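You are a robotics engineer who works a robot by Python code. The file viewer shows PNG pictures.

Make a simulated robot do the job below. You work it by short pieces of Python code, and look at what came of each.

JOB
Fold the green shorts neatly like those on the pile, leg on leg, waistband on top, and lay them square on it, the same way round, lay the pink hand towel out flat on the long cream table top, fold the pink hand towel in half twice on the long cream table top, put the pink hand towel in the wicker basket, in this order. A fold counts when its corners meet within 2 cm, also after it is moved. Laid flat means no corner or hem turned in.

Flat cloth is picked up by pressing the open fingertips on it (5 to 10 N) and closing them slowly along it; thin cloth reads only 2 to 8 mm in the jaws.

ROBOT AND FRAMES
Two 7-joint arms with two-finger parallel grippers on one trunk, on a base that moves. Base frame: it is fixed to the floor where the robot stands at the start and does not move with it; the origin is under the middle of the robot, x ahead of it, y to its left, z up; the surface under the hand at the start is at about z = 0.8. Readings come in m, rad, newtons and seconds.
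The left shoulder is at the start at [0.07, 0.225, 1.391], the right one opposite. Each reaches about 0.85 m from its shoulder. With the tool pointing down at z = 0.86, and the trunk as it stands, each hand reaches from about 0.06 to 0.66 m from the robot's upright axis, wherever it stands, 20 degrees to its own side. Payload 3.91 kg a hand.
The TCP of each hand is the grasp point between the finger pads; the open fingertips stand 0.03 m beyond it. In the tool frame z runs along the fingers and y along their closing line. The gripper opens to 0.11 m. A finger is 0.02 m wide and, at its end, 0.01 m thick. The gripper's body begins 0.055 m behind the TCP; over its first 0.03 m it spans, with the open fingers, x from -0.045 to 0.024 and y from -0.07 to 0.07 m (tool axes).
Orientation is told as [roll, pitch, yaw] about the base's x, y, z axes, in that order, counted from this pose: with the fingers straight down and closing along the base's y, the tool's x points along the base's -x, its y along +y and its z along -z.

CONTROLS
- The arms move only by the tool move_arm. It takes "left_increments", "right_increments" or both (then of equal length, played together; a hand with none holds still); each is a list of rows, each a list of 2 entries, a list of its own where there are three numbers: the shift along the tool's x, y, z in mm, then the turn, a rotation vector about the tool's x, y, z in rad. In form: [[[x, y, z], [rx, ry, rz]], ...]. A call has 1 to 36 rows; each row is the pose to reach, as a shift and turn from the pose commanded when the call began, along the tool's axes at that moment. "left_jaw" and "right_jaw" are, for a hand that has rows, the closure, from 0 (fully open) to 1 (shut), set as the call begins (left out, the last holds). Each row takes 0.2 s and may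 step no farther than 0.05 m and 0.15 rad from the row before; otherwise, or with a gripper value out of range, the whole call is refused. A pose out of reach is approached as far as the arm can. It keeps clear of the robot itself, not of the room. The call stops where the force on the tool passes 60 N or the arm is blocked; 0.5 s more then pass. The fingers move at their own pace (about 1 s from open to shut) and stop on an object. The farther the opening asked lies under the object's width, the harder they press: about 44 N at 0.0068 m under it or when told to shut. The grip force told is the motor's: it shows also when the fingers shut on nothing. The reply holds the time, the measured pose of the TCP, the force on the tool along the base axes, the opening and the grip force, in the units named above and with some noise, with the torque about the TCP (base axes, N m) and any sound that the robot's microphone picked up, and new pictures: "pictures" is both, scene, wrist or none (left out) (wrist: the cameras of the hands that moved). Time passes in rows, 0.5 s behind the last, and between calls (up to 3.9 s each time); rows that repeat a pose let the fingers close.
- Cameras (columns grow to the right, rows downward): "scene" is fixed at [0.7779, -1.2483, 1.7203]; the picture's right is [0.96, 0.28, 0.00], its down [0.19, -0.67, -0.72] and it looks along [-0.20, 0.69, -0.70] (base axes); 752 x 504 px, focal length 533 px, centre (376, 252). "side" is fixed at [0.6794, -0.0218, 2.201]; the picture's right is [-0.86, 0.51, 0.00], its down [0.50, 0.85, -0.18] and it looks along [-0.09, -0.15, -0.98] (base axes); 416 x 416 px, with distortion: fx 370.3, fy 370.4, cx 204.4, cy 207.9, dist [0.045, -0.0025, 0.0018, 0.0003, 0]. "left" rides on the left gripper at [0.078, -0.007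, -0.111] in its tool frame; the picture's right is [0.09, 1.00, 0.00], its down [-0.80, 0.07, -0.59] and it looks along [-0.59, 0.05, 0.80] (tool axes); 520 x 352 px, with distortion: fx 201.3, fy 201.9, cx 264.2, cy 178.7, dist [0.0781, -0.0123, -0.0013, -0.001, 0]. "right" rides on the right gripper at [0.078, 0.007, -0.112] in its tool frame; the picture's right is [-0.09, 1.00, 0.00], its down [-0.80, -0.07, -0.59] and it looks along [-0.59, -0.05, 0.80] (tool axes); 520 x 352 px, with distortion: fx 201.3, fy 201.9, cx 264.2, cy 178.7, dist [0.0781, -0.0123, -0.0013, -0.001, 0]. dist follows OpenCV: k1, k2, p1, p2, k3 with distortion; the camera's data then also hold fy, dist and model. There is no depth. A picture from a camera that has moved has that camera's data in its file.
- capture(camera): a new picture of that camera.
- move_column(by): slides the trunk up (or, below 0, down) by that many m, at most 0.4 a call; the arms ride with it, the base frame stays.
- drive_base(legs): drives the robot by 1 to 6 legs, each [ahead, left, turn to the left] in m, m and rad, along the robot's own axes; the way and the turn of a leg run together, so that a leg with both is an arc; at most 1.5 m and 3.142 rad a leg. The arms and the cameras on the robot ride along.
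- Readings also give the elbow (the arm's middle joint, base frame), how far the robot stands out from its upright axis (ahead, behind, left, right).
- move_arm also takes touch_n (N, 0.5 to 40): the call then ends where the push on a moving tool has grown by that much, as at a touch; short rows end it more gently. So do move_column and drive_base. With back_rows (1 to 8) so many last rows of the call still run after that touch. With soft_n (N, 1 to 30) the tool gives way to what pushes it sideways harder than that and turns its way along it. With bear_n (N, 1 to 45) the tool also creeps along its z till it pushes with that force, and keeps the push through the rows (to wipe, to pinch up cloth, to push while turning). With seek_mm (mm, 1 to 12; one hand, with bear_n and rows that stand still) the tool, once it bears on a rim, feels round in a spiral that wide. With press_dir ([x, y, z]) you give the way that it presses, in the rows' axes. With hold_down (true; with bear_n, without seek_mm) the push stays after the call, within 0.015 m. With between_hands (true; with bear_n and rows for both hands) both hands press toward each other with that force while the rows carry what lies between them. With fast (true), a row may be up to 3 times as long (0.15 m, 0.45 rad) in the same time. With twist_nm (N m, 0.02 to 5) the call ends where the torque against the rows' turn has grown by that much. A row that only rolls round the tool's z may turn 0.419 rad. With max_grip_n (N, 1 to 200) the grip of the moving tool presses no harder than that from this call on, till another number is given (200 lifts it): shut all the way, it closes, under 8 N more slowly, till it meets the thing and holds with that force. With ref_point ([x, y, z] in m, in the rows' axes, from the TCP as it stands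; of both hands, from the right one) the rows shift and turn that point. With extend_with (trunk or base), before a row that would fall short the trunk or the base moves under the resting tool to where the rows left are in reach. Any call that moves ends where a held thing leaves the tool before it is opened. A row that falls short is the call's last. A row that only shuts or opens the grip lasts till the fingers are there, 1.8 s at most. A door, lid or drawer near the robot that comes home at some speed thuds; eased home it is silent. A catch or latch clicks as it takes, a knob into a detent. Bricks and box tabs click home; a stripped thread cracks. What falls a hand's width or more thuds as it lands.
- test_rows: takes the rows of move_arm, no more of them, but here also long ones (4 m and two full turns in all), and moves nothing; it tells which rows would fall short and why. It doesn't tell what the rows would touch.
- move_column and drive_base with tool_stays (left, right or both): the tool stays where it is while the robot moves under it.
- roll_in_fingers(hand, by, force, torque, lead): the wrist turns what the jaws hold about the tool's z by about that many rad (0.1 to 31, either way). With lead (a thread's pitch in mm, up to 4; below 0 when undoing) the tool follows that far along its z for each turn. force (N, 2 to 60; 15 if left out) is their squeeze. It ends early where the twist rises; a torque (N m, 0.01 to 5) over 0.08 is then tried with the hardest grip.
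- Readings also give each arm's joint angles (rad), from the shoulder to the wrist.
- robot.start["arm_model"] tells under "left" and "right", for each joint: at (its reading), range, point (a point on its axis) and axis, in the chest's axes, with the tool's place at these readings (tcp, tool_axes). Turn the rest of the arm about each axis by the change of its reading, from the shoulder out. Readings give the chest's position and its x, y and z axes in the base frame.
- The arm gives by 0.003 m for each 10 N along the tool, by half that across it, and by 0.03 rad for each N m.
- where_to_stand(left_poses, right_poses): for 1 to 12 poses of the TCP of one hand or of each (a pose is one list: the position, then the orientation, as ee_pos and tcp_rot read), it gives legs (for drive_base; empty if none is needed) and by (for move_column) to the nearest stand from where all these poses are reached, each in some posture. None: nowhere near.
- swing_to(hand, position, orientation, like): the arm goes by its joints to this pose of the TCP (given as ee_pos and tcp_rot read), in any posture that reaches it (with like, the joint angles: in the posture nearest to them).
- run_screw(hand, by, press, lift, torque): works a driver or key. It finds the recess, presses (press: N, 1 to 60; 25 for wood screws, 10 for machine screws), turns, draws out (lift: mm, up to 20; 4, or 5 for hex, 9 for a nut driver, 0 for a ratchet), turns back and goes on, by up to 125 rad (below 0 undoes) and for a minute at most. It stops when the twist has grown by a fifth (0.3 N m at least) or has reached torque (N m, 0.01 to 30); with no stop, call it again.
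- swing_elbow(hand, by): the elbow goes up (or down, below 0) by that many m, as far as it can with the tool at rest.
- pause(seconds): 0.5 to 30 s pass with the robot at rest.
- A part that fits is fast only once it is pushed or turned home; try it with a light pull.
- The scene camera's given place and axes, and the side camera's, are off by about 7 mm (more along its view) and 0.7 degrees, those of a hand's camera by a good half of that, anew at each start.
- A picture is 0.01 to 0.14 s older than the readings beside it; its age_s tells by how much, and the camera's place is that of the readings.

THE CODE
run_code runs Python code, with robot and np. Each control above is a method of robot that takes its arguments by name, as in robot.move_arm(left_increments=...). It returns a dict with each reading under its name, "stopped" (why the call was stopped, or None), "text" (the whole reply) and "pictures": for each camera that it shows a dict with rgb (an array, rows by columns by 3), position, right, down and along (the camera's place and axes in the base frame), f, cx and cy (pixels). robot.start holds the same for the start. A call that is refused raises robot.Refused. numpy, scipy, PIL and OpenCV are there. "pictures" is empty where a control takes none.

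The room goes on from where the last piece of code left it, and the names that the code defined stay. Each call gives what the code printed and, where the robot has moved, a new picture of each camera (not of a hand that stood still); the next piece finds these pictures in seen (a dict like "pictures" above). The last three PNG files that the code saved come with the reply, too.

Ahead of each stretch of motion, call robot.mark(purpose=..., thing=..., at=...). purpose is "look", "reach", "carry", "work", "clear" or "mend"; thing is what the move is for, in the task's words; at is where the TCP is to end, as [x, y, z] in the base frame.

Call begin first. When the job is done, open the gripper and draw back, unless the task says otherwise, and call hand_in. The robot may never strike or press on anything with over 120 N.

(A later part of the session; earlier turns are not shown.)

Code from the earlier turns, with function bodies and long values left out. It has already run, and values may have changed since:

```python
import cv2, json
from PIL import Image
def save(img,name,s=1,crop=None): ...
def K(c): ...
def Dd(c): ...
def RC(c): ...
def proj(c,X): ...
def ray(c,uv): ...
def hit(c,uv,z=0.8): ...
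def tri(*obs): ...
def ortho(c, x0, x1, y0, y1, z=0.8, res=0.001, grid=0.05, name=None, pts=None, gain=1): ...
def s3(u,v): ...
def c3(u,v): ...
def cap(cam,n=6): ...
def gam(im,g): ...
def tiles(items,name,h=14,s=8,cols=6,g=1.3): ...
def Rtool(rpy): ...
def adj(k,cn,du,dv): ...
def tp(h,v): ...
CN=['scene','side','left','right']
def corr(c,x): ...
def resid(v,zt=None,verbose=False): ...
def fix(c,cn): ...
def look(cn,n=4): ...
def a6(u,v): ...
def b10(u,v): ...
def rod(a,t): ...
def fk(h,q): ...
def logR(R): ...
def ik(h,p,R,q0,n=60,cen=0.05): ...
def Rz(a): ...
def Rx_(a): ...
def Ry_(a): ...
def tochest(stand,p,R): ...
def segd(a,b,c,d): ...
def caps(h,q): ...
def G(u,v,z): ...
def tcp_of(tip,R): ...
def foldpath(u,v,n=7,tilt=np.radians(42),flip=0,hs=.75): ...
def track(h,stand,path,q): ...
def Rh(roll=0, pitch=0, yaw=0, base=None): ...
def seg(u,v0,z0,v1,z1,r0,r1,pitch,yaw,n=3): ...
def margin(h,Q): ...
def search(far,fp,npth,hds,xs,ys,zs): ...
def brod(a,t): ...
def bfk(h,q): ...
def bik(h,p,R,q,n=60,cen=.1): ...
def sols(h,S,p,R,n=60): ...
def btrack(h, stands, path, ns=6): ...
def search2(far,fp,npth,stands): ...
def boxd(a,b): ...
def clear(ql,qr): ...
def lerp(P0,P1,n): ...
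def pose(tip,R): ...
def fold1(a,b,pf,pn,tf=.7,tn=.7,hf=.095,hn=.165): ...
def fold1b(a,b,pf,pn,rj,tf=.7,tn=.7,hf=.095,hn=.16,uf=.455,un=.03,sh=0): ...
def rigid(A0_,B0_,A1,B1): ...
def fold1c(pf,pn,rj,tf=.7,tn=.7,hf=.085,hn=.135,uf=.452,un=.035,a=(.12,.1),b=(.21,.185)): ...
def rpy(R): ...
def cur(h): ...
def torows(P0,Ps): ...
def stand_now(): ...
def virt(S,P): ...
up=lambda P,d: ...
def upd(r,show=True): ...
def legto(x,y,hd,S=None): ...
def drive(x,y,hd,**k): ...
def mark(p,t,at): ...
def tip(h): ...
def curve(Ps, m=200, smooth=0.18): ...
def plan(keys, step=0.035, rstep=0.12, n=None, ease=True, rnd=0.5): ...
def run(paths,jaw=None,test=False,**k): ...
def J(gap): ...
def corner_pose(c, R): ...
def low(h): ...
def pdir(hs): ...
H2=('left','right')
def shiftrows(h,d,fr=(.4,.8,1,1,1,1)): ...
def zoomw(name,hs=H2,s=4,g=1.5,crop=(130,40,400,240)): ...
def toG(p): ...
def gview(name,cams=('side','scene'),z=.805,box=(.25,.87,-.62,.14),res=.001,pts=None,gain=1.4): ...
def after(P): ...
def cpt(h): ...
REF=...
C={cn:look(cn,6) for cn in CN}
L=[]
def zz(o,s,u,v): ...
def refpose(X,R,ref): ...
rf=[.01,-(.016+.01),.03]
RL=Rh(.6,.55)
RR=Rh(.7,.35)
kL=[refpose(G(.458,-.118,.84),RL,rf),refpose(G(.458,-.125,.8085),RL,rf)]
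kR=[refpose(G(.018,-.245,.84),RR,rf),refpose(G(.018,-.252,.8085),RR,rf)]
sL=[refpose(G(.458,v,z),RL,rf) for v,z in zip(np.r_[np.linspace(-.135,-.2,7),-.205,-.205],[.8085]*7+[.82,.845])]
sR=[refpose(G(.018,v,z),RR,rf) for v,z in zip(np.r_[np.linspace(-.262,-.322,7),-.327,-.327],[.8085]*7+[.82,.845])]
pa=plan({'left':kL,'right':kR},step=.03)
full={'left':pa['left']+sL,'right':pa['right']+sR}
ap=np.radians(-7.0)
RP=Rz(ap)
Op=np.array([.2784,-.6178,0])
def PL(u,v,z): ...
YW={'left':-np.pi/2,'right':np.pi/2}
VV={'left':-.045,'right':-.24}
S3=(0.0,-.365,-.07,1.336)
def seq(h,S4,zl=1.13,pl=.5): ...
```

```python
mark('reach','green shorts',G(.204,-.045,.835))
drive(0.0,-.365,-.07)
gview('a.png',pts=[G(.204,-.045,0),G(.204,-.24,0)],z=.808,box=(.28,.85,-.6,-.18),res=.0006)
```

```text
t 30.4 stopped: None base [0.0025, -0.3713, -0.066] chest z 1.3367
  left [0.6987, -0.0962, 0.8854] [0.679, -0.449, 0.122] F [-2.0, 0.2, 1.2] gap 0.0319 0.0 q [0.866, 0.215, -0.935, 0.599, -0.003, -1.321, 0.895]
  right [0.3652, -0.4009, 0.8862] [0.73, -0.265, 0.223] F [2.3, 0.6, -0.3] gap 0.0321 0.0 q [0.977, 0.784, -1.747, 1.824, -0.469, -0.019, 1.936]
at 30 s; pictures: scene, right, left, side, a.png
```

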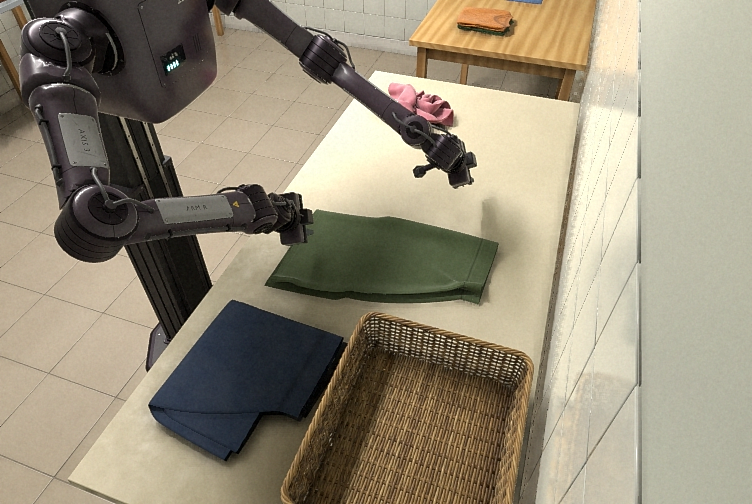

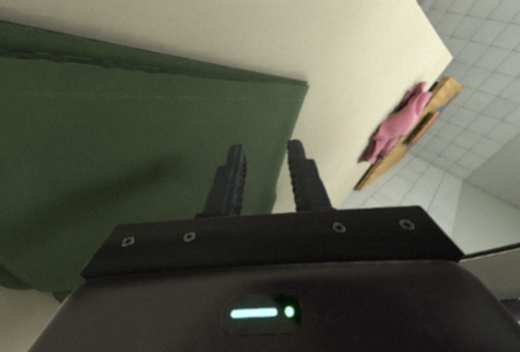

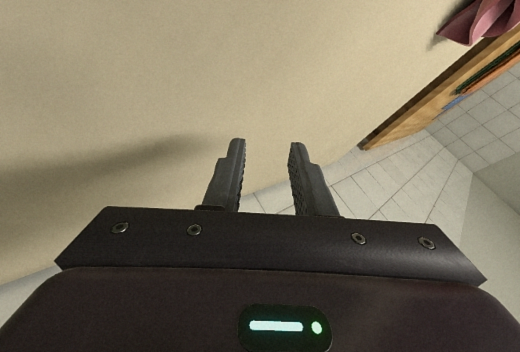

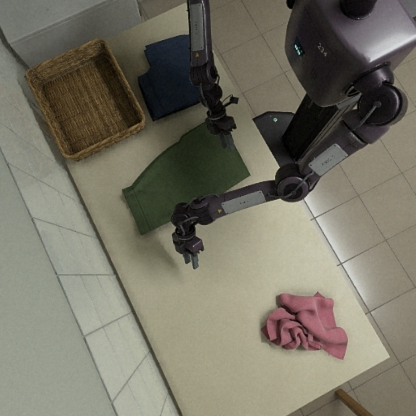

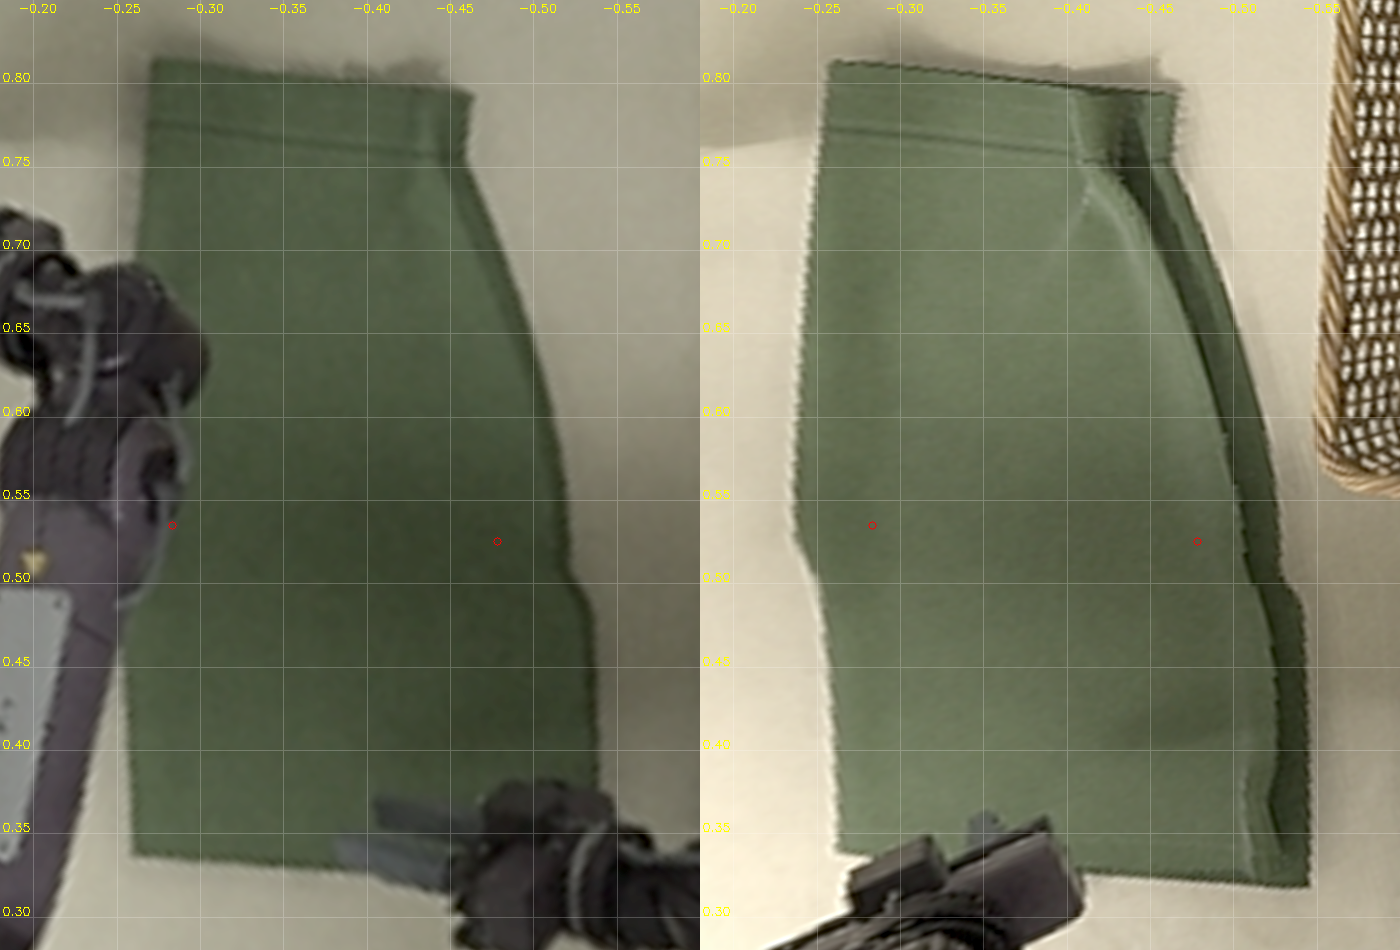

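```python
RC2=Rz(np.radians(-4.8))
CP={'left':np.array([.539,-.288,.80]),'right':np.array([.5226,-.485,.80])}
g2={h:pose(CP[h],Rh(0,0,YW[h],RC2)) for h in H2}
pa=plan({h:[up(g2[h],.075),up(g2[h],.016)] for h in H2},step=.035,rstep=.125)
if run(pa,test=True):
    mark('reach','green shorts',g2['left'][0]);run(pa,jaw={h:J(.078) for h in H2})
    run({h:[cur(h)]*6 for h in H2},bear_n=8)
    print([low(h) for h in H2]);zoomw('b.png',s=2.2,crop=(90,0,440,240))
```

```text
TEST 21 every row is in reach
t 35.8 stopped: None base [0.0025, -0.3712, -0.066] chest z 1.3361
  left [0.5394, -0.2879, 0.8465] [0.002, -0.002, -1.655] F [1.0, -0.6, 0.6] gap 0.0783 0.1 q [0.438, 0.007, -0.147, 1.108, -1.087, -1.494, -0.37]
  right [0.523, -0.4845, 0.847] [-0.002, -0.002, 1.489] F [1.2, -0.7, -0.4] gap 0.078 0.1 q [1.396, 0.166, -2.133, 1.11, -0.96, 0.086, 1.037]
  >> ["left joints allow a turn about the tool's z of: [4.189, -4.014]", "right joints allow a turn about the tool's z of: [4.538, -4.363]"]
t 37.4 stopped: None base [0.0025, -0.3712, -0.066] chest z 1.3363
  left [0.5393, -0.2878, 0.8345] [0.002, -0.002, -1.656] F [-0.6, 0.4, 6.8] gap 0.0783 0.0 q [0.45, 0.035, -0.206, 1.068, -1.038, -1.431, -0.384]
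  right [0.5232, -0.4844, 0.8355] [-0.004, -0.002, 1.489] F [1.7, -1.8, 5.2] gap 0.078 0.0 q [1.367, 0.145, -2.142, 1.059, -0.944, 0.093, 1.021]
  >> ["left joints allow a turn about the tool's z of: [4.189, -3.491]", "right joints allow a turn about the tool's z of: [4.538, -4.189]"]
[np.float64(0.8043818202753065), np.float64(0.8052843009271784)]
at 37 s; pictures: scene, right, left, side, b.png
```

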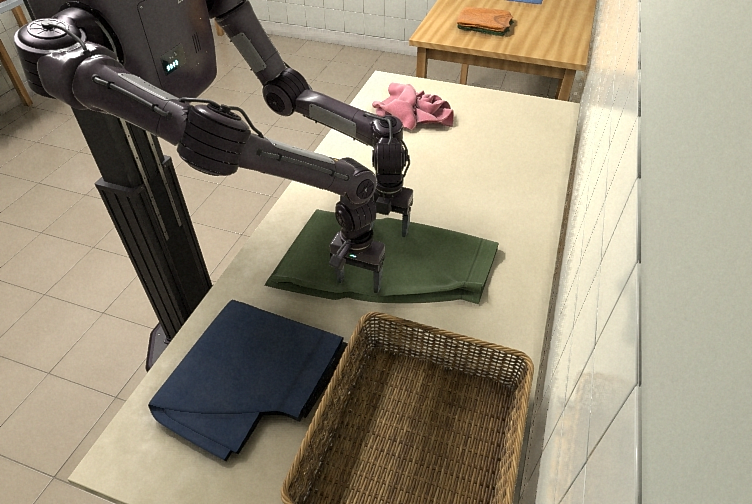

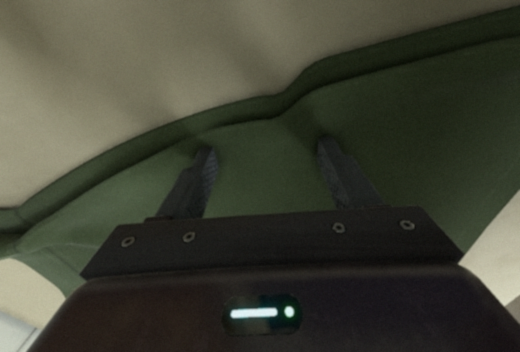

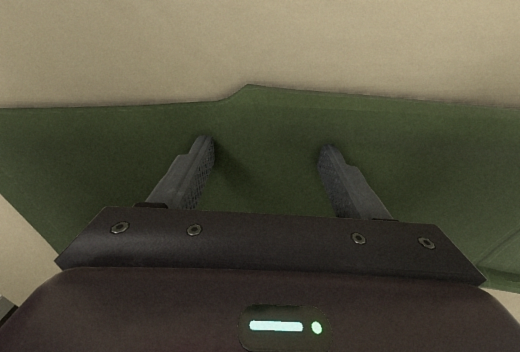

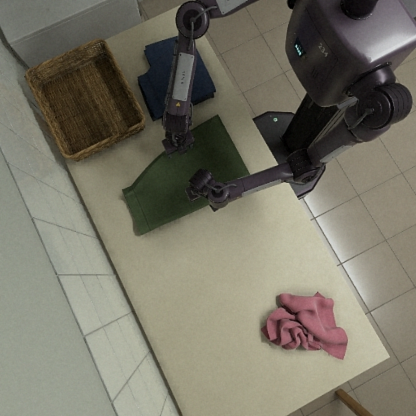

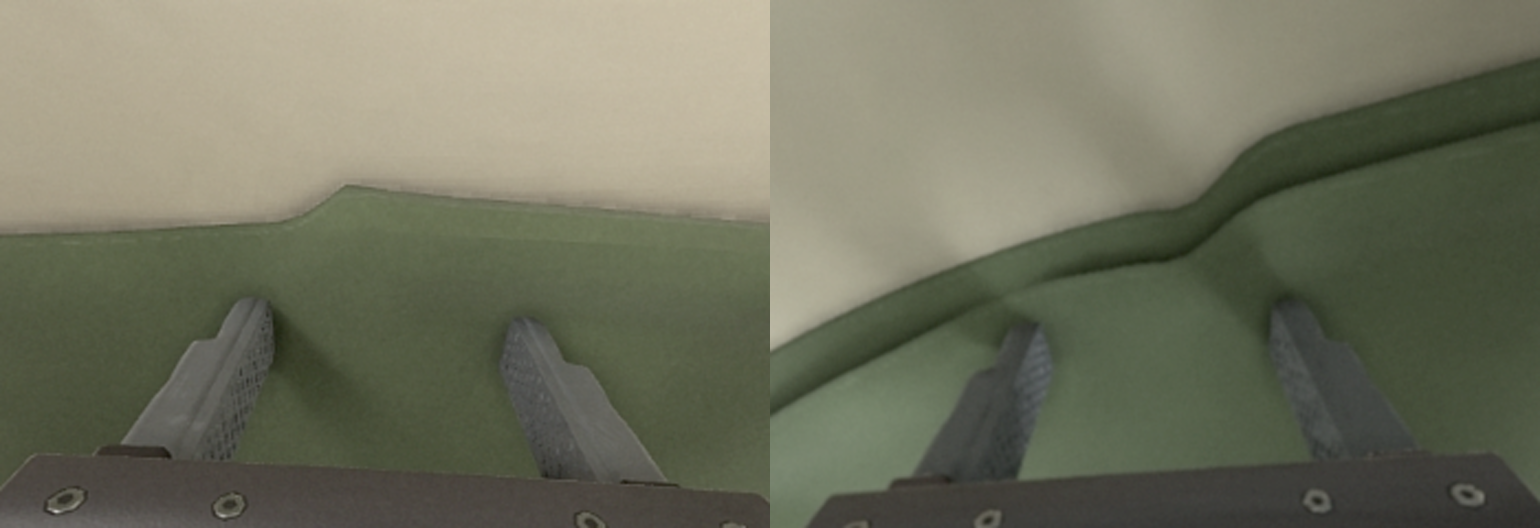

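```python
mark('reach','green shorts',cur('left')[0])
run({h:[cur(h)]*6 for h in H2},jaw={h:1 for h in H2},bear_n=8)
print([low(h) for h in H2]);zoomw('b.png',s=3.2,crop=(140,10,390,220),g=1.8)
save(gam(look('scene')['rgb'],1.7),'a.png',5,(250,190,520,320))
```

```text
t 40.8 stopped: None base [0.0025, -0.3712, -0.066] chest z 1.3362
  left [0.5405, -0.2893, 0.837] [0.009, -0.004, -1.655] F [0.9, -0.5, 7.7] gap 0.0091 44.1 q [0.45, 0.033, -0.204, 1.077, -1.04, -1.431, -0.379]
  right [0.5248, -0.4842, 0.8354] [-0.009, -0.003, 1.487] F [3.7, -1.9, 7.8] gap 0.0111 42.0 q [1.365, 0.145, -2.136, 1.056, -0.942, 0.087, 1.018]
  >> ["left joints allow a turn about the tool's z of: [4.189, -3.491]", "right joints allow a turn about the tool's z of: [4.538, -4.189]"]
[np.float64(0.8068305079038277), np.float64(0.8052314025503134)]
at 41 s; pictures: scene, right, left, side, b.png, a.png
```

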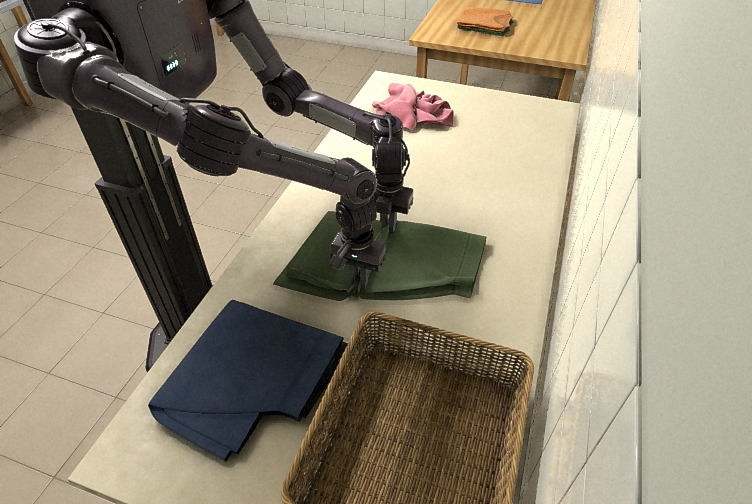

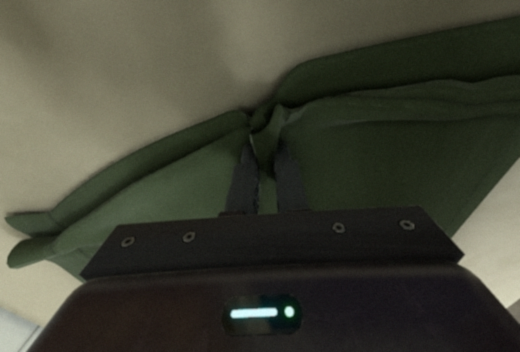

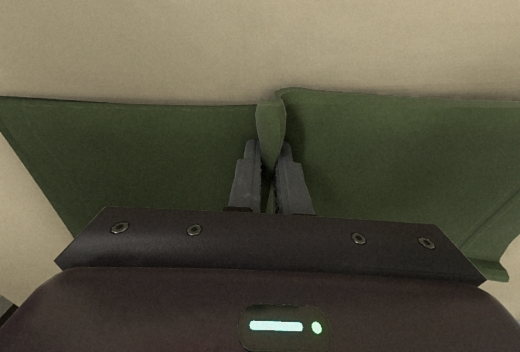

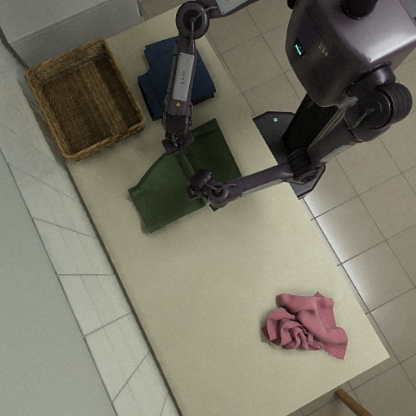

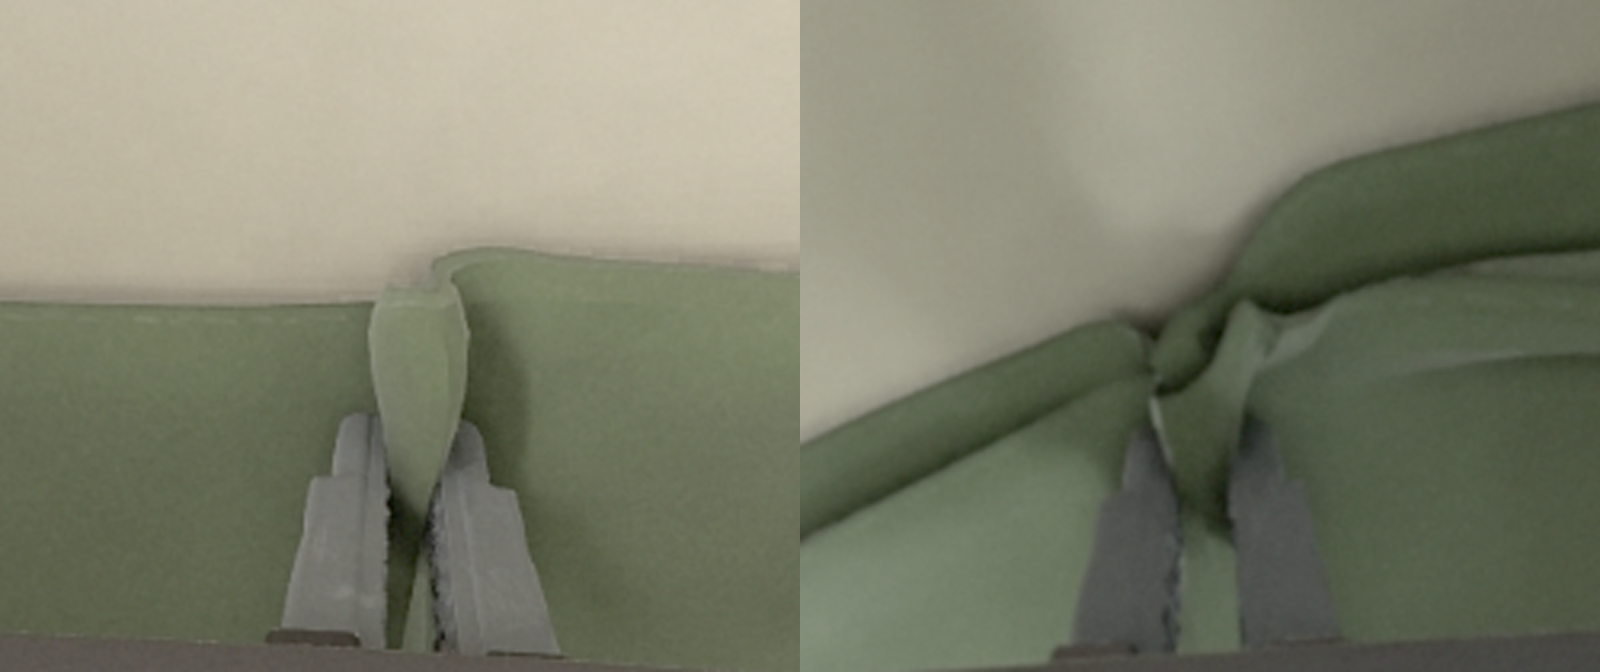

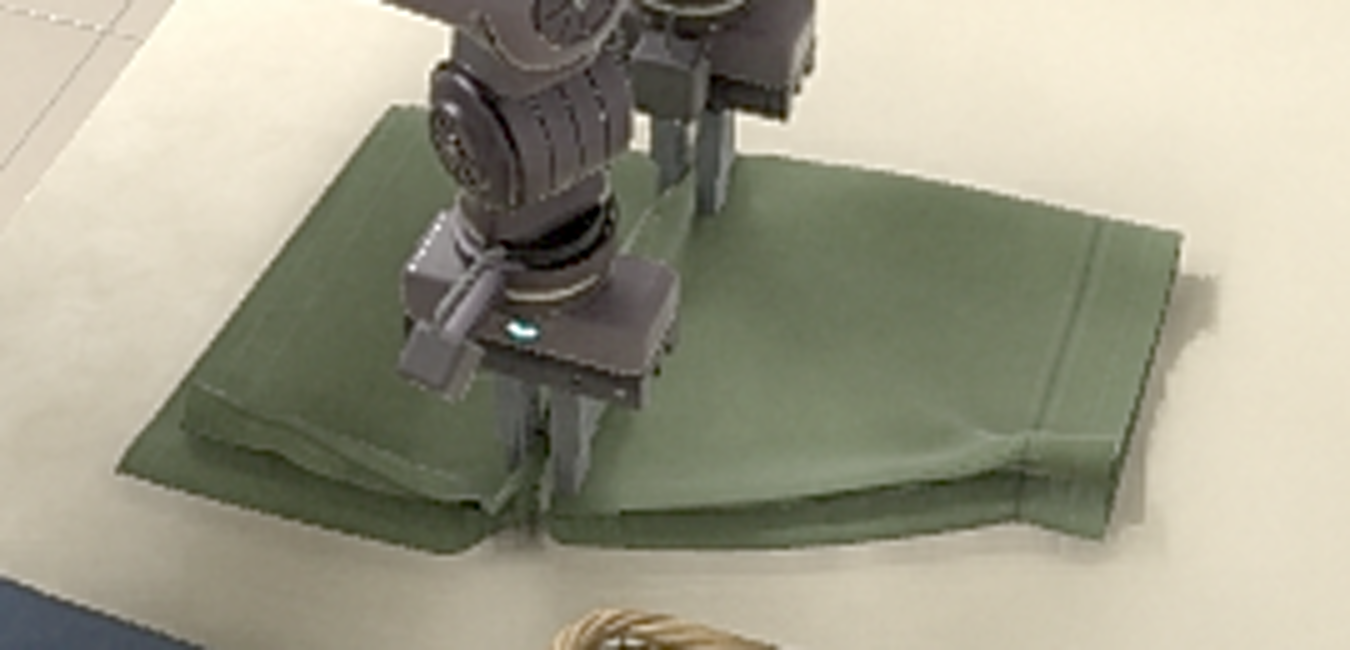

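```python
T0={h:tip(h) for h in H2};print(T0)
lf={h:[pose(T0[h]+[0,0,.1],Rh(0,0,YW[h],RC2)),pose(T0[h]+RC2@[-.02,0,.295],Rh(0,.25,YW[h],RC2))] for h in H2}
pa=plan(lf,step=.025)
if run(pa,test=True):
    mark('work','green shorts',lf['left'][-1][0]);run(pa)
    zoomw('b.png',s=1.6,crop=(0,0,520,260),g=1.8)
    save(gam(look('scene')['rgb'],1.7),'a.png',4,(250,60,520,320))
```

```text
{'left': array([ 0.5408, -0.2894,  0.807 ]), 'right': array([ 0.5251, -0.4841,  0.8054])}
TEST 14 every row is in reach
t 47.1 stopped: None base [0.0025, -0.3712, -0.066] chest z 1.3369
  left [0.5144, -0.287, 1.1258] [0.239, 0.005, -1.653] F [0.4, -1.7, -0.4] gap 0.0078 38.1 q [2.047, 0.548, -1.997, 1.881, -1.227, 0.098, 1.292]
  right [0.4983, -0.4814, 1.1251] [-0.239, 0.007, 1.489] F [1.3, -1.3, -3.4] gap 0.0076 40.4 q [2.032, 0.424, -1.97, 1.836, -1.232, 0.108, 1.403]
  >> ["left joints allow a turn about the tool's z of: [4.538, -1.745]", "right joints allow a turn about the tool's z of: [1.571, -4.712]"]
at 49 s; pictures: scene, right, left, side, b.png, a.png
```

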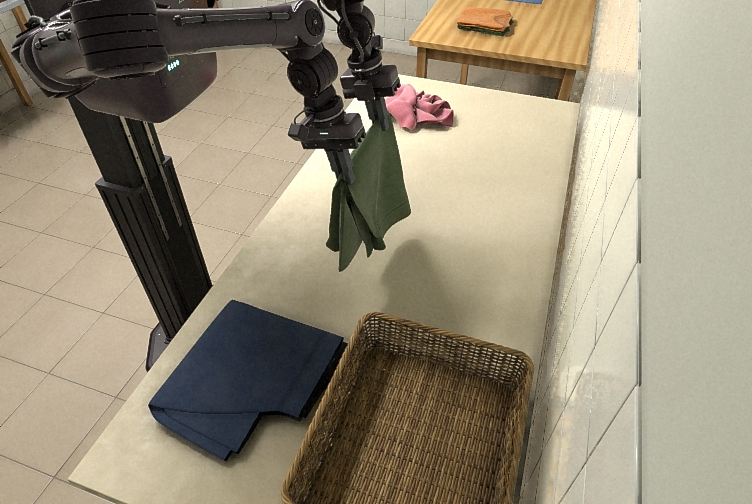

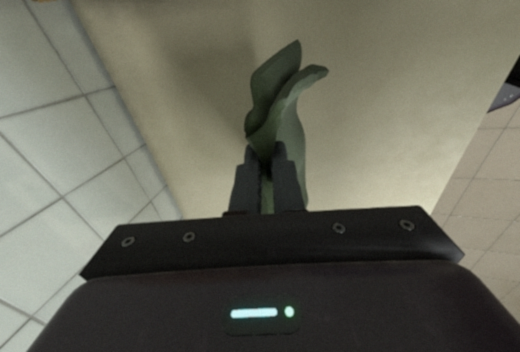

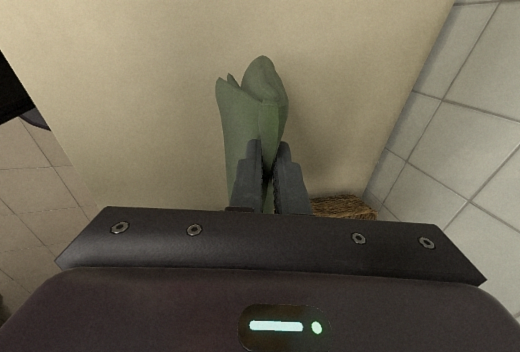

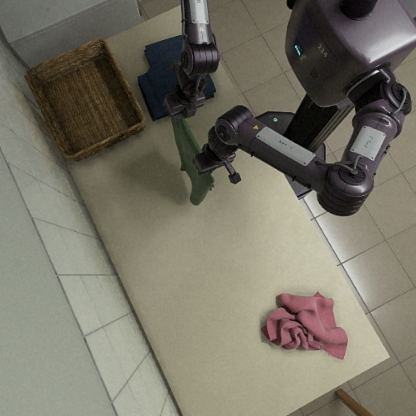

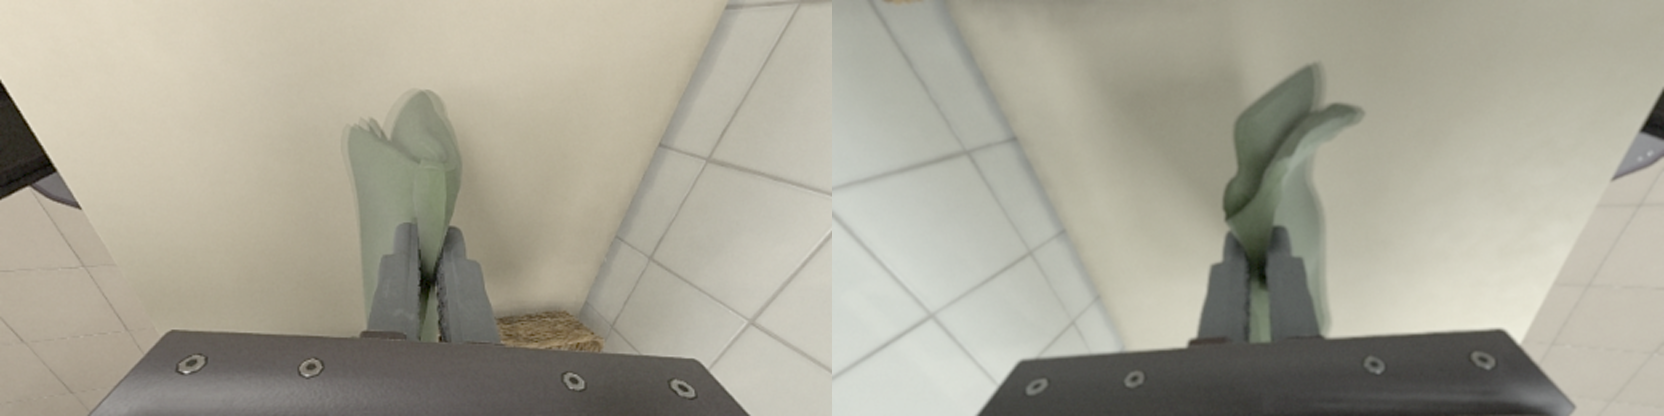

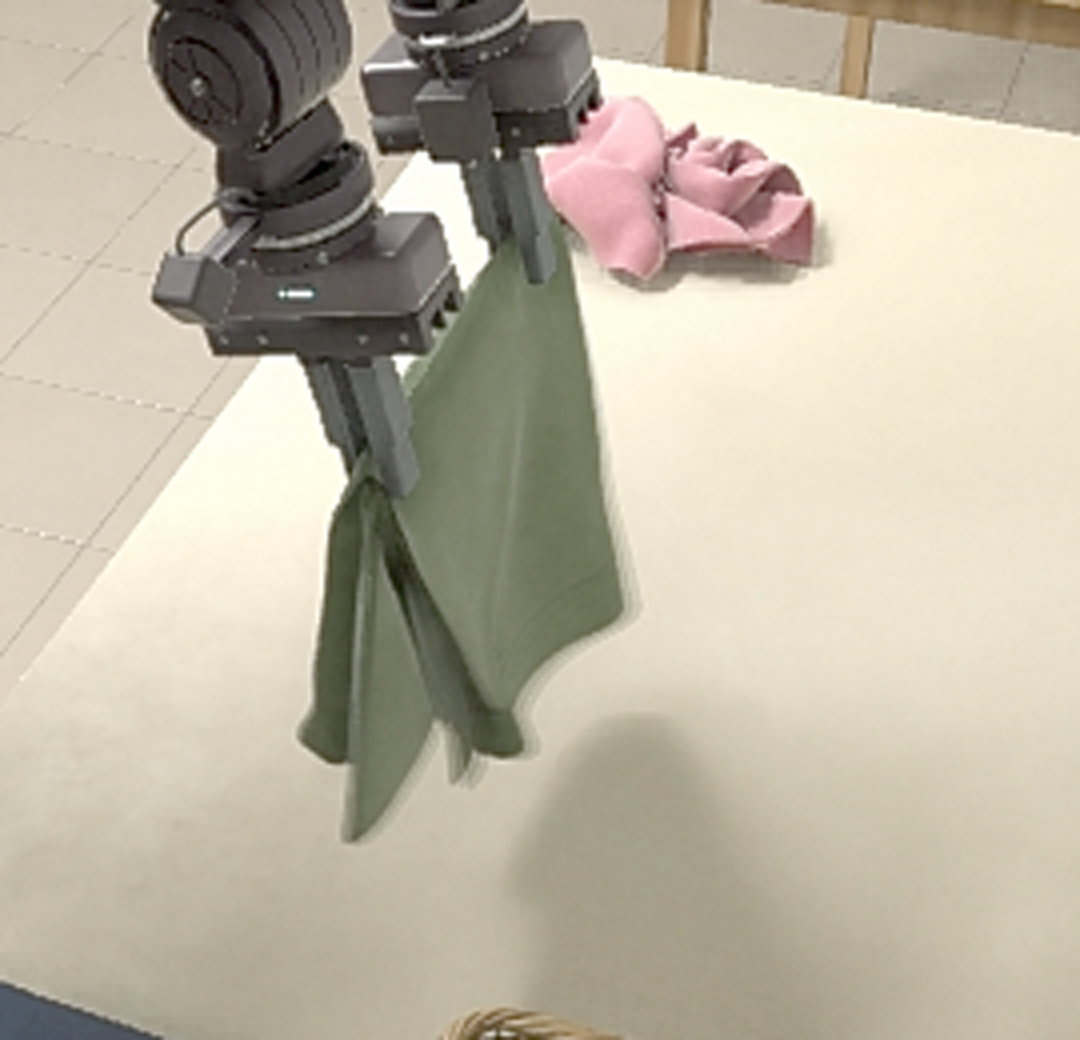

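```python
for i in range(3): cap('side',3)
C={cn:look(cn,2) for cn in CN}
save(gam(C['scene']['rgb'],1.9),'a.png',7,(300,100,440,285))
a=cv2.resize(gam(C['right']['rgb'],2)[20:200,210:350],None,fx=5,fy=5,interpolation=cv2.INTER_CUBIC);b=cv2.resize(gam(C['left']['rgb'],2)[20:200,190:330],None,fx=5,fy=5,interpolation=cv2.INTER_CUBIC)
Image.fromarray(np.hstack([b,a])).save('b.png')
save(gam(C['side']['rgb'],1.9),'c.png',9,(150,100,240,215))
```

```text
at 50 s; pictures: a.png, b.png, c.png
```

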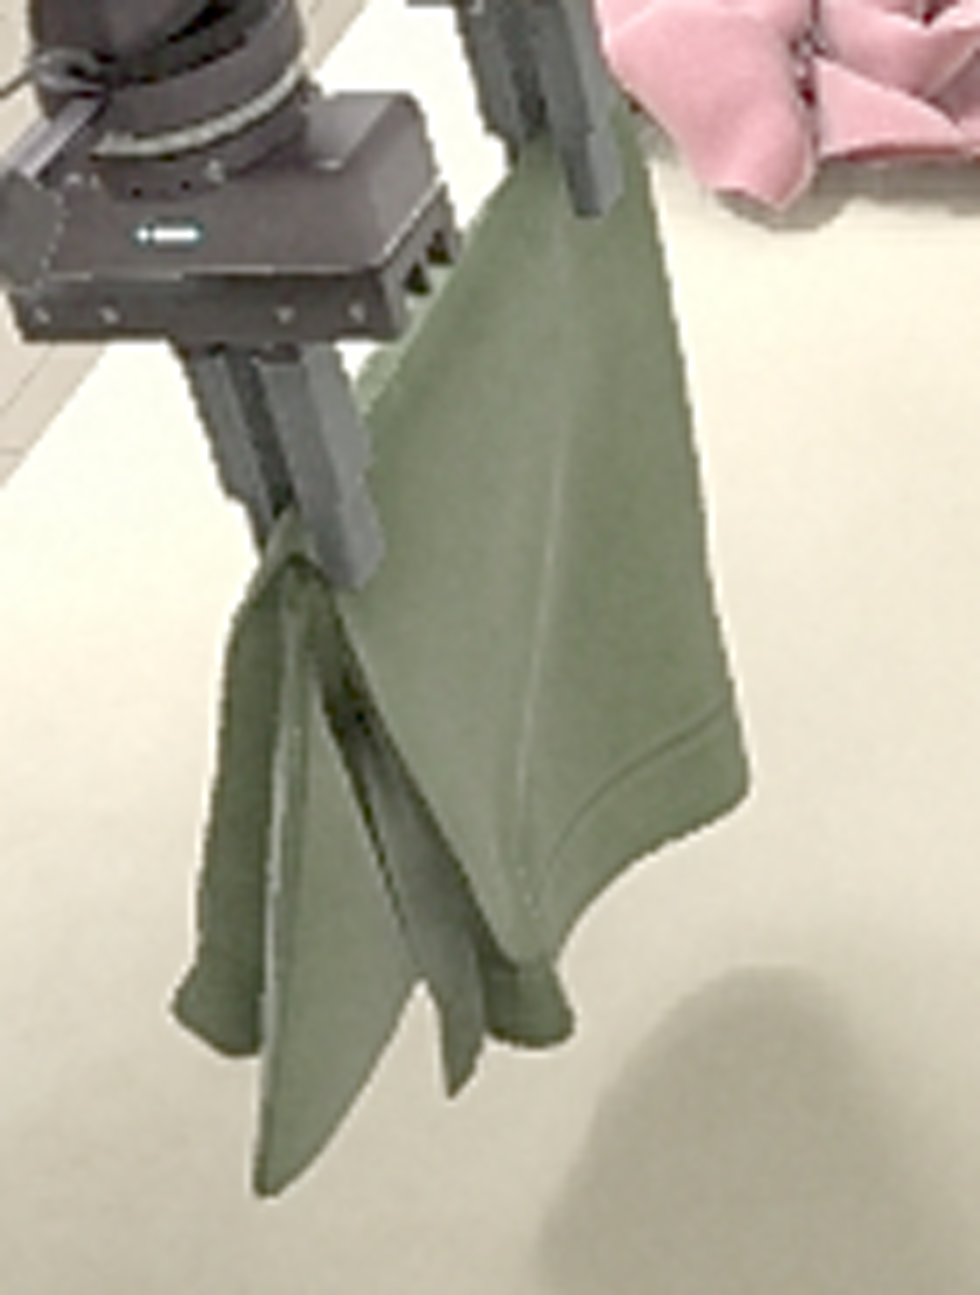

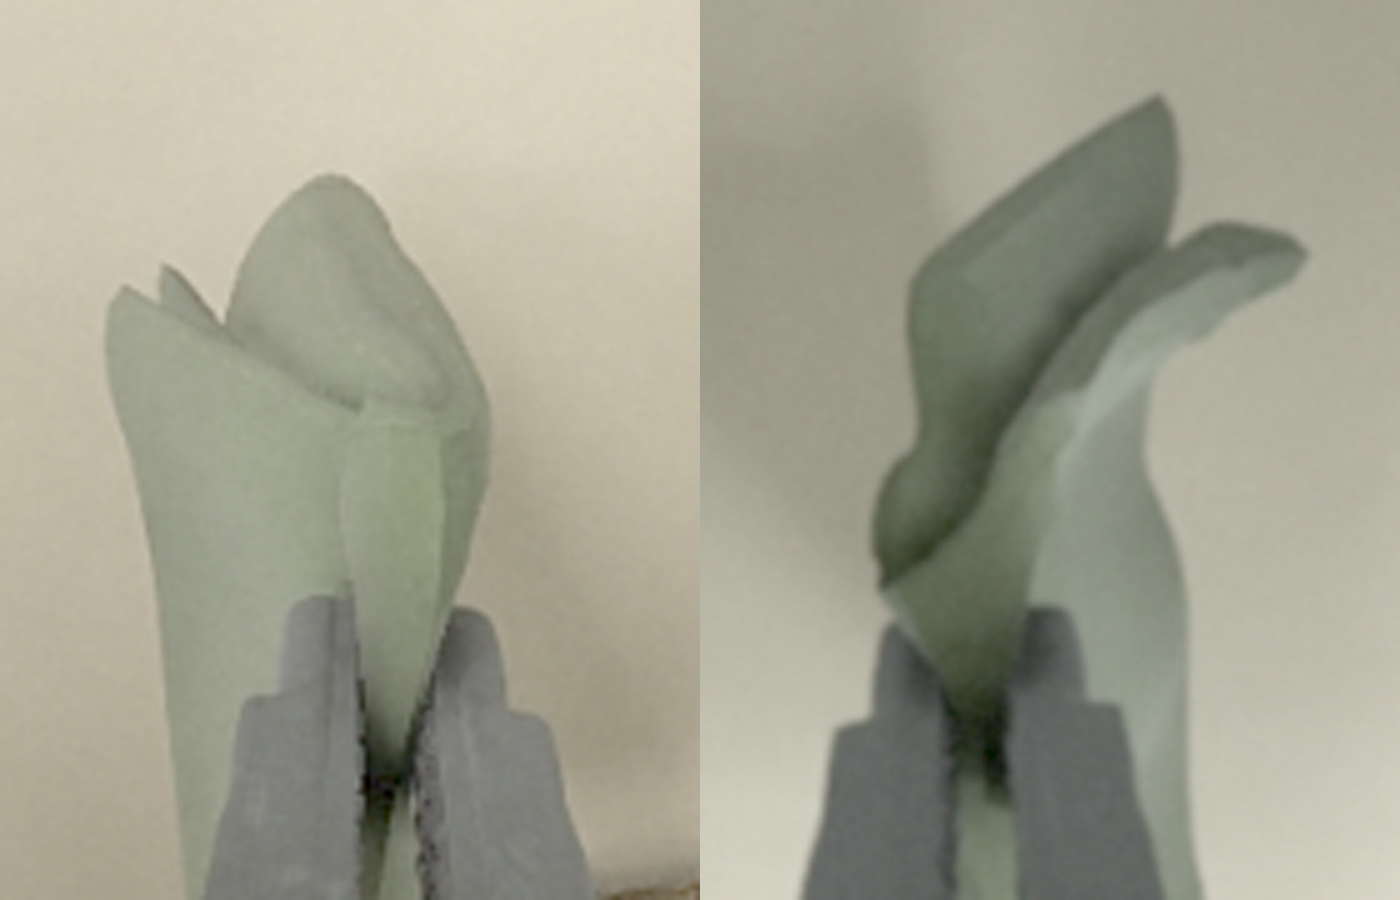

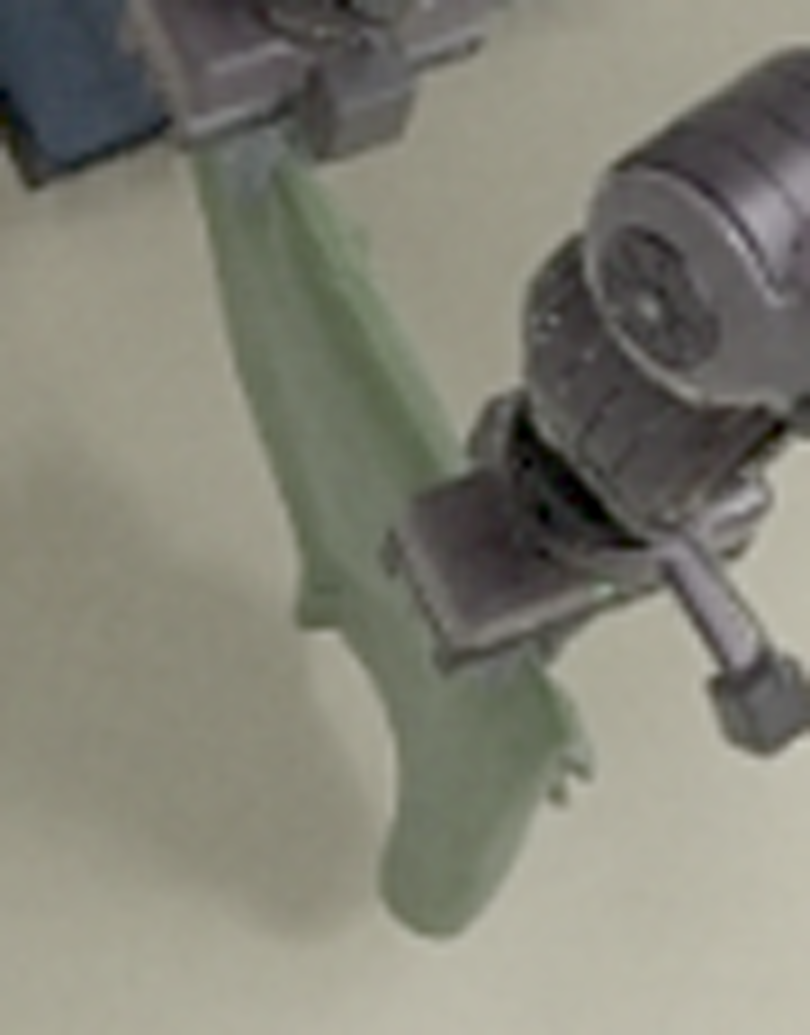

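```python
S7=lambda u,v:zz((300,100),7,u,v);D9=lambda u,v:zz((150,100),9,u,v)
LW_=lambda u,v:zz((190,20),5,u,v);RW_=lambda u,v:zz((210,20),5,u-700,v)
Oh=tip('left');print(Oh,tip('right'))
def toH(X): return RC2.T@(X-Oh)
for n,o in [('R leg outer',[('scene',S7(265,1197)),('right',RW_(1160,93))]),
            ('L leg tip',[('scene',S7(170,1008)),('right',RW_(1308,252))]),
            ('L leg bulge',[('scene',S7(245,1056)),('right',RW_(1225,222))]),
            ('waist L tip',[('scene',S7(574,1030)),('side',D9(298,622))]),
            ('waist fold',[('scene',S7(748,795)),('side',D9(400,905))]),
            ('waist fold apex',[('side',D9(440,938)),('left',LW_(335,175))]),
            ('L inner',[('side',D9(592,775)),('left',LW_(123,287))]),
            ('R inner',[('side',D9(563,803)),('left',LW_(163,263))])]:
    X,e=tri(*[(C[c],uv) for c,uv in o]);print(n,toH(X),e)
for z in (-.22,-.24,-.26): print('R waist at',z,toH(hit(C['scene'],S7(452,1098),Oh[2]+z)))
```

```text
[ 0.5215 -0.2874  1.0967] [ 0.5054 -0.4822  1.096 ]
R leg outer [-0.0047 -0.2546 -0.193 ] [array([-0.6,  0.1]), array([-0.9,  0.8])]
L leg tip [-0.0456 -0.224  -0.1558] [array([ 0., -0.]), array([ 0.1, -0. ])]
L leg bulge [-0.0229 -0.2285 -0.1648] [array([-1.4,  0.3]), array([-2.2,  1.7])]
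waist L tip [ 0.0423 -0.1098 -0.239 ] [array([ 0., -0.]), array([-0., -0.])]
waist fold [ 0.0581  0.0187 -0.2353] [array([-0.7, -0.2]), array([-0.4,  0.3])]
waist fold apex [ 0.0459  0.0346 -0.2579] [array([0.1, 0.1]), array([0.1, 0.6])]
L inner [-0.0286  0.0187 -0.1583] [array([-0.1, -0.2]), array([-0.1, -0.5])]
R inner [-0.0167  0.0194 -0.184 ] [array([0., 0.]), array([0. , 0.2])]
R waist at -0.22 [ 0.0233 -0.1707 -0.22  ]
R waist at -0.24 [ 0.0158 -0.1525 -0.24  ]
R waist at -0.26 [ 0.0084 -0.1343 -0.26  ]
at 50 s; pictures: none, as the robot has not moved
```

```python
ZP=.827
VV={'left':-.043,'right':-.2385}
def lay(u,h_,dv,p): return {h:pose(PL(u,VV[h]+dv,ZP+h_),Rh(0,p,YW[h],RP)) for h in H2}
S4=(-.17,-.715,-.112,1.336)
keys=[lay(.215,.29,-.03,.3),lay(.25,.165,-.03,.35),lay(.145,.125,-.015,.6),lay(.035,.022,0,1.0),lay(-.03,.06,0,1.0)]
ok=run({h:[up(cur(h),.02)]+[virt(S4,k[h]) for k in keys] for h in H2},test=True)
if ok:
    mark('carry','green shorts',keys[3]['left'][0])
    run(plan({h:[up(cur(h),.02)] for h in H2},n=2))
    drive(*S4[:3])
    pa=plan({h:[keys[0][h]] for h in H2},step=.02)
    if run(pa,test=True): run(pa)
    for i in range(2): cap('side',3)
    C={cn:look(cn,2) for cn in CN}
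    save(gam(C['scene']['rgb'],1.9),'a.png',4,(130,170,420,470))
```

```text
TEST 6 left hand would fall short: row 5 (row 5: joint 3 at its end (1 is at the shoulder); short by 0.017 m and 0.035 rad; another posture of the arm reaches the last pose; with extend_with the robot looks for a place from which the rows are in reach)
at 50 s; pictures: scene, side
```

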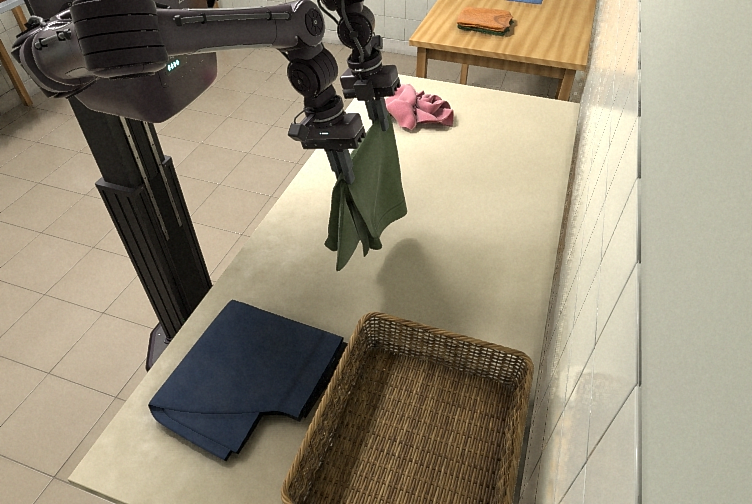

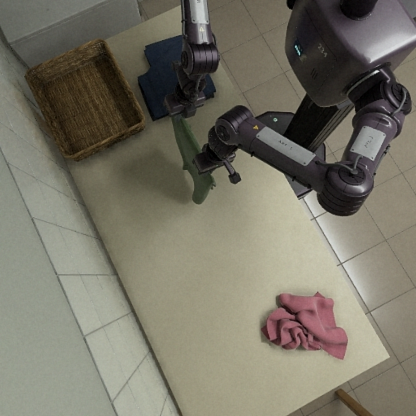

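```python
def ttest(d):
    r=robot.test_rows(**{h+'_increments':torows(cur(h),v) for h,v in d.items()});return r['text']
for xb in(-.17,-.21,-.25):
  for yb in (-.69,-.73):
    for z in(1.336,1.28):
      for pe in (.85,1.0):
        S4=(xb,yb,-.112,z)
        keys=[lay(.215,.29,-.03,.45),lay(.25,.165,-.03,.5),lay(.145,.125,-.015,.6),lay(.08,.07,-.005,.8),lay(.035,.022,0,pe),lay(-.01,.05,0,pe),lay(-.04,.09,0,pe-.1)]
        print(S4,pe,ttest({h:[up(cur(h),.02)]+[virt(S4,k[h]) for k in keys] for h in H2})[:110])
```

```text
(-0.17, -0.69, -0.112, 1.336) 0.85 every row is in reach
(-0.17, -0.69, -0.112, 1.336) 1.0 right hand would fall short: row 7 (row 7: joint 3, 5 at its end (1 is at the shoulder); short by 0.006 m and 
(-0.17, -0.69, -0.112, 1.28) 0.85 every row is in reach
(-0.17, -0.69, -0.112, 1.28) 1.0 every row is in reach
(-0.17, -0.73, -0.112, 1.336) 0.85 every row is in reach
(-0.17, -0.73, -0.112, 1.336) 1.0 every row is in reach
(-0.17, -0.73, -0.112, 1.28) 0.85 every row is in reach
(-0.17, -0.73, -0.112, 1.28) 1.0 left hand would fall short: row 6 (row 6: joint 3 at its end (1 is at the shoulder); short by 0.009 m and 0.01
(-0.21, -0.69, -0.112, 1.336) 0.85 every row is in reach
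(-0.21, -0.69, -0.112, 1.336) 1.0 every row is in reach
(-0.21, -0.69, -0.112, 1.28) 0.85 every row is in reach
(-0.21, -0.69, -0.112, 1.28) 1.0 every row is in reach
(-0.21, -0.73, -0.112, 1.336) 0.85 every row is in reach
(-0.21, -0.73, -0.112, 1.336) 1.0 every row is in reach
(-0.21, -0.73, -0.112, 1.28) 0.85 every row is in reach
(-0.21, -0.73, -0.112, 1.28) 1.0 every row is in reach
(-0.25, -0.69, -0.112, 1.336) 0.85 every row is in reach
(-0.25, -0.69, -0.112, 1.336) 1.0 every row is in reach
(-0.25, -0.69, -0.112, 1.28) 0.85 every row is in reach
(-0.25, -0.69, -0.112, 1.28) 1.0 every row is in reach
(-0.25, -0.73, -0.112, 1.336) 0.85 every row is in reach
(-0.25, -0.73, -0.112, 1.336) 1.0 every row is in reach
(-0.25, -0.73, -0.112, 1.28) 0.85 every row is in reach
(-0.25, -0.73, -0.112, 1.28) 1.0 every row is in reach
at 50 s; pictures: scene, side
```

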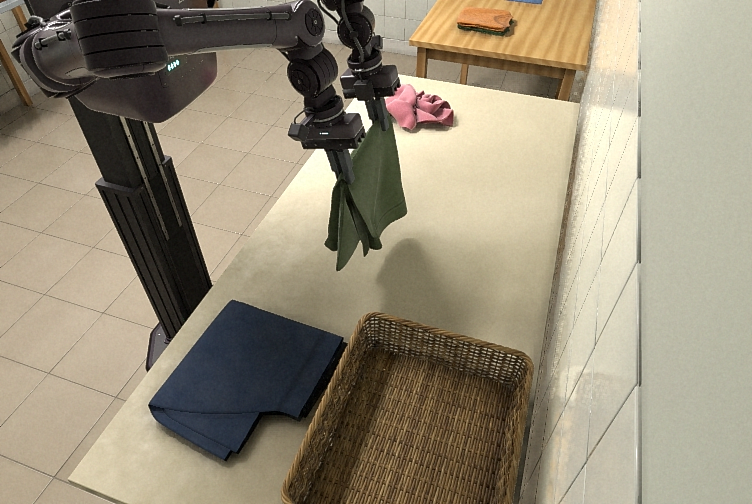

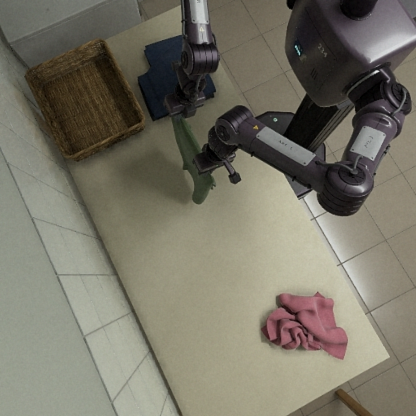

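```python
S4=(-.22,-.715,-.112,1.336)
k0=lay(.205,.29,-.03,.4)
mark('carry','green shorts',lay(.035,.022,0,1.0)['left'][0])
run(plan({h:[up(cur(h),.02)] for h in H2},n=2))
drive(*S4[:3])
pa=plan({h:[k0[h]] for h in H2},step=.018)
if run(pa,test=True): run(pa)
for i in range(3): cap('side',3)
C={cn:look(cn,2) for cn in CN}
save(gam(C['scene']['rgb'],1.9),'a.png',4,(130,170,420,470))
```

```text
t 51.1 stopped: None base [0.0025, -0.3712, -0.066] chest z 1.3357
  left [0.5144, -0.2866, 1.146] [0.237, 0.005, -1.653] F [0.5, -1.8, -1.4] gap 0.0078 38.4 q [2.084, 0.555, -1.972, 1.88, -1.262, 0.141, 1.285]
  right [0.4978, -0.4816, 1.145] [-0.239, 0.007, 1.489] F [1.0, 0.0, -3.0] gap 0.0076 40.3 q [2.098, 0.421, -1.981, 1.843, -1.232, 0.169, 1.41]
  >> ["left joints allow a turn about the tool's z of: [4.538, -1.745]", "right joints allow a turn about the tool's z of: [1.571, -4.712]"]
t 54.2 stopped: None base [-0.2161, -0.711, -0.111] chest z 1.3358
  left [0.2939, -0.6501, 1.1469] [0.243, 0.004, -1.693] F [-0.2, -1.0, -0.9] gap 0.0078 38.7 q [2.086, 0.559, -1.97, 1.885, -1.26, 0.138, 1.288]
  right [0.2696, -0.8441, 1.1456] [-0.241, 0.007, 1.447] F [1.7, 0.6, -2.0] gap 0.0076 40.0 q [2.098, 0.421, -1.981, 1.843, -1.232, 0.169, 1.41]
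TEST 12 every row is in reach
t 57.8 stopped: None base [-0.2162, -0.711, -0.111] chest z 1.3357
  left [0.4615, -0.7128, 1.1436] [0.396, 0.004, -1.689] F [-1.3, -1.3, -0.7] gap 0.0077 38.0 q [1.936, 0.182, -2.053, 1.143, -1.105, 0.162, 0.998]
  right [0.4395, -0.9069, 1.1442] [-0.394, -0.002, 1.45] F [0.2, -0.3, -2.2] gap 0.0074 39.8 q [1.981, 0.295, -2.117, 1.234, -1.059, 0.178, 0.997]
  >> ["left joints allow a turn about the tool's z of: [4.363, -2.269]", "right joints allow a turn about the tool's z of: [2.269, -4.189]"]
at 60 s; pictures: scene, right, left, side, a.png
```

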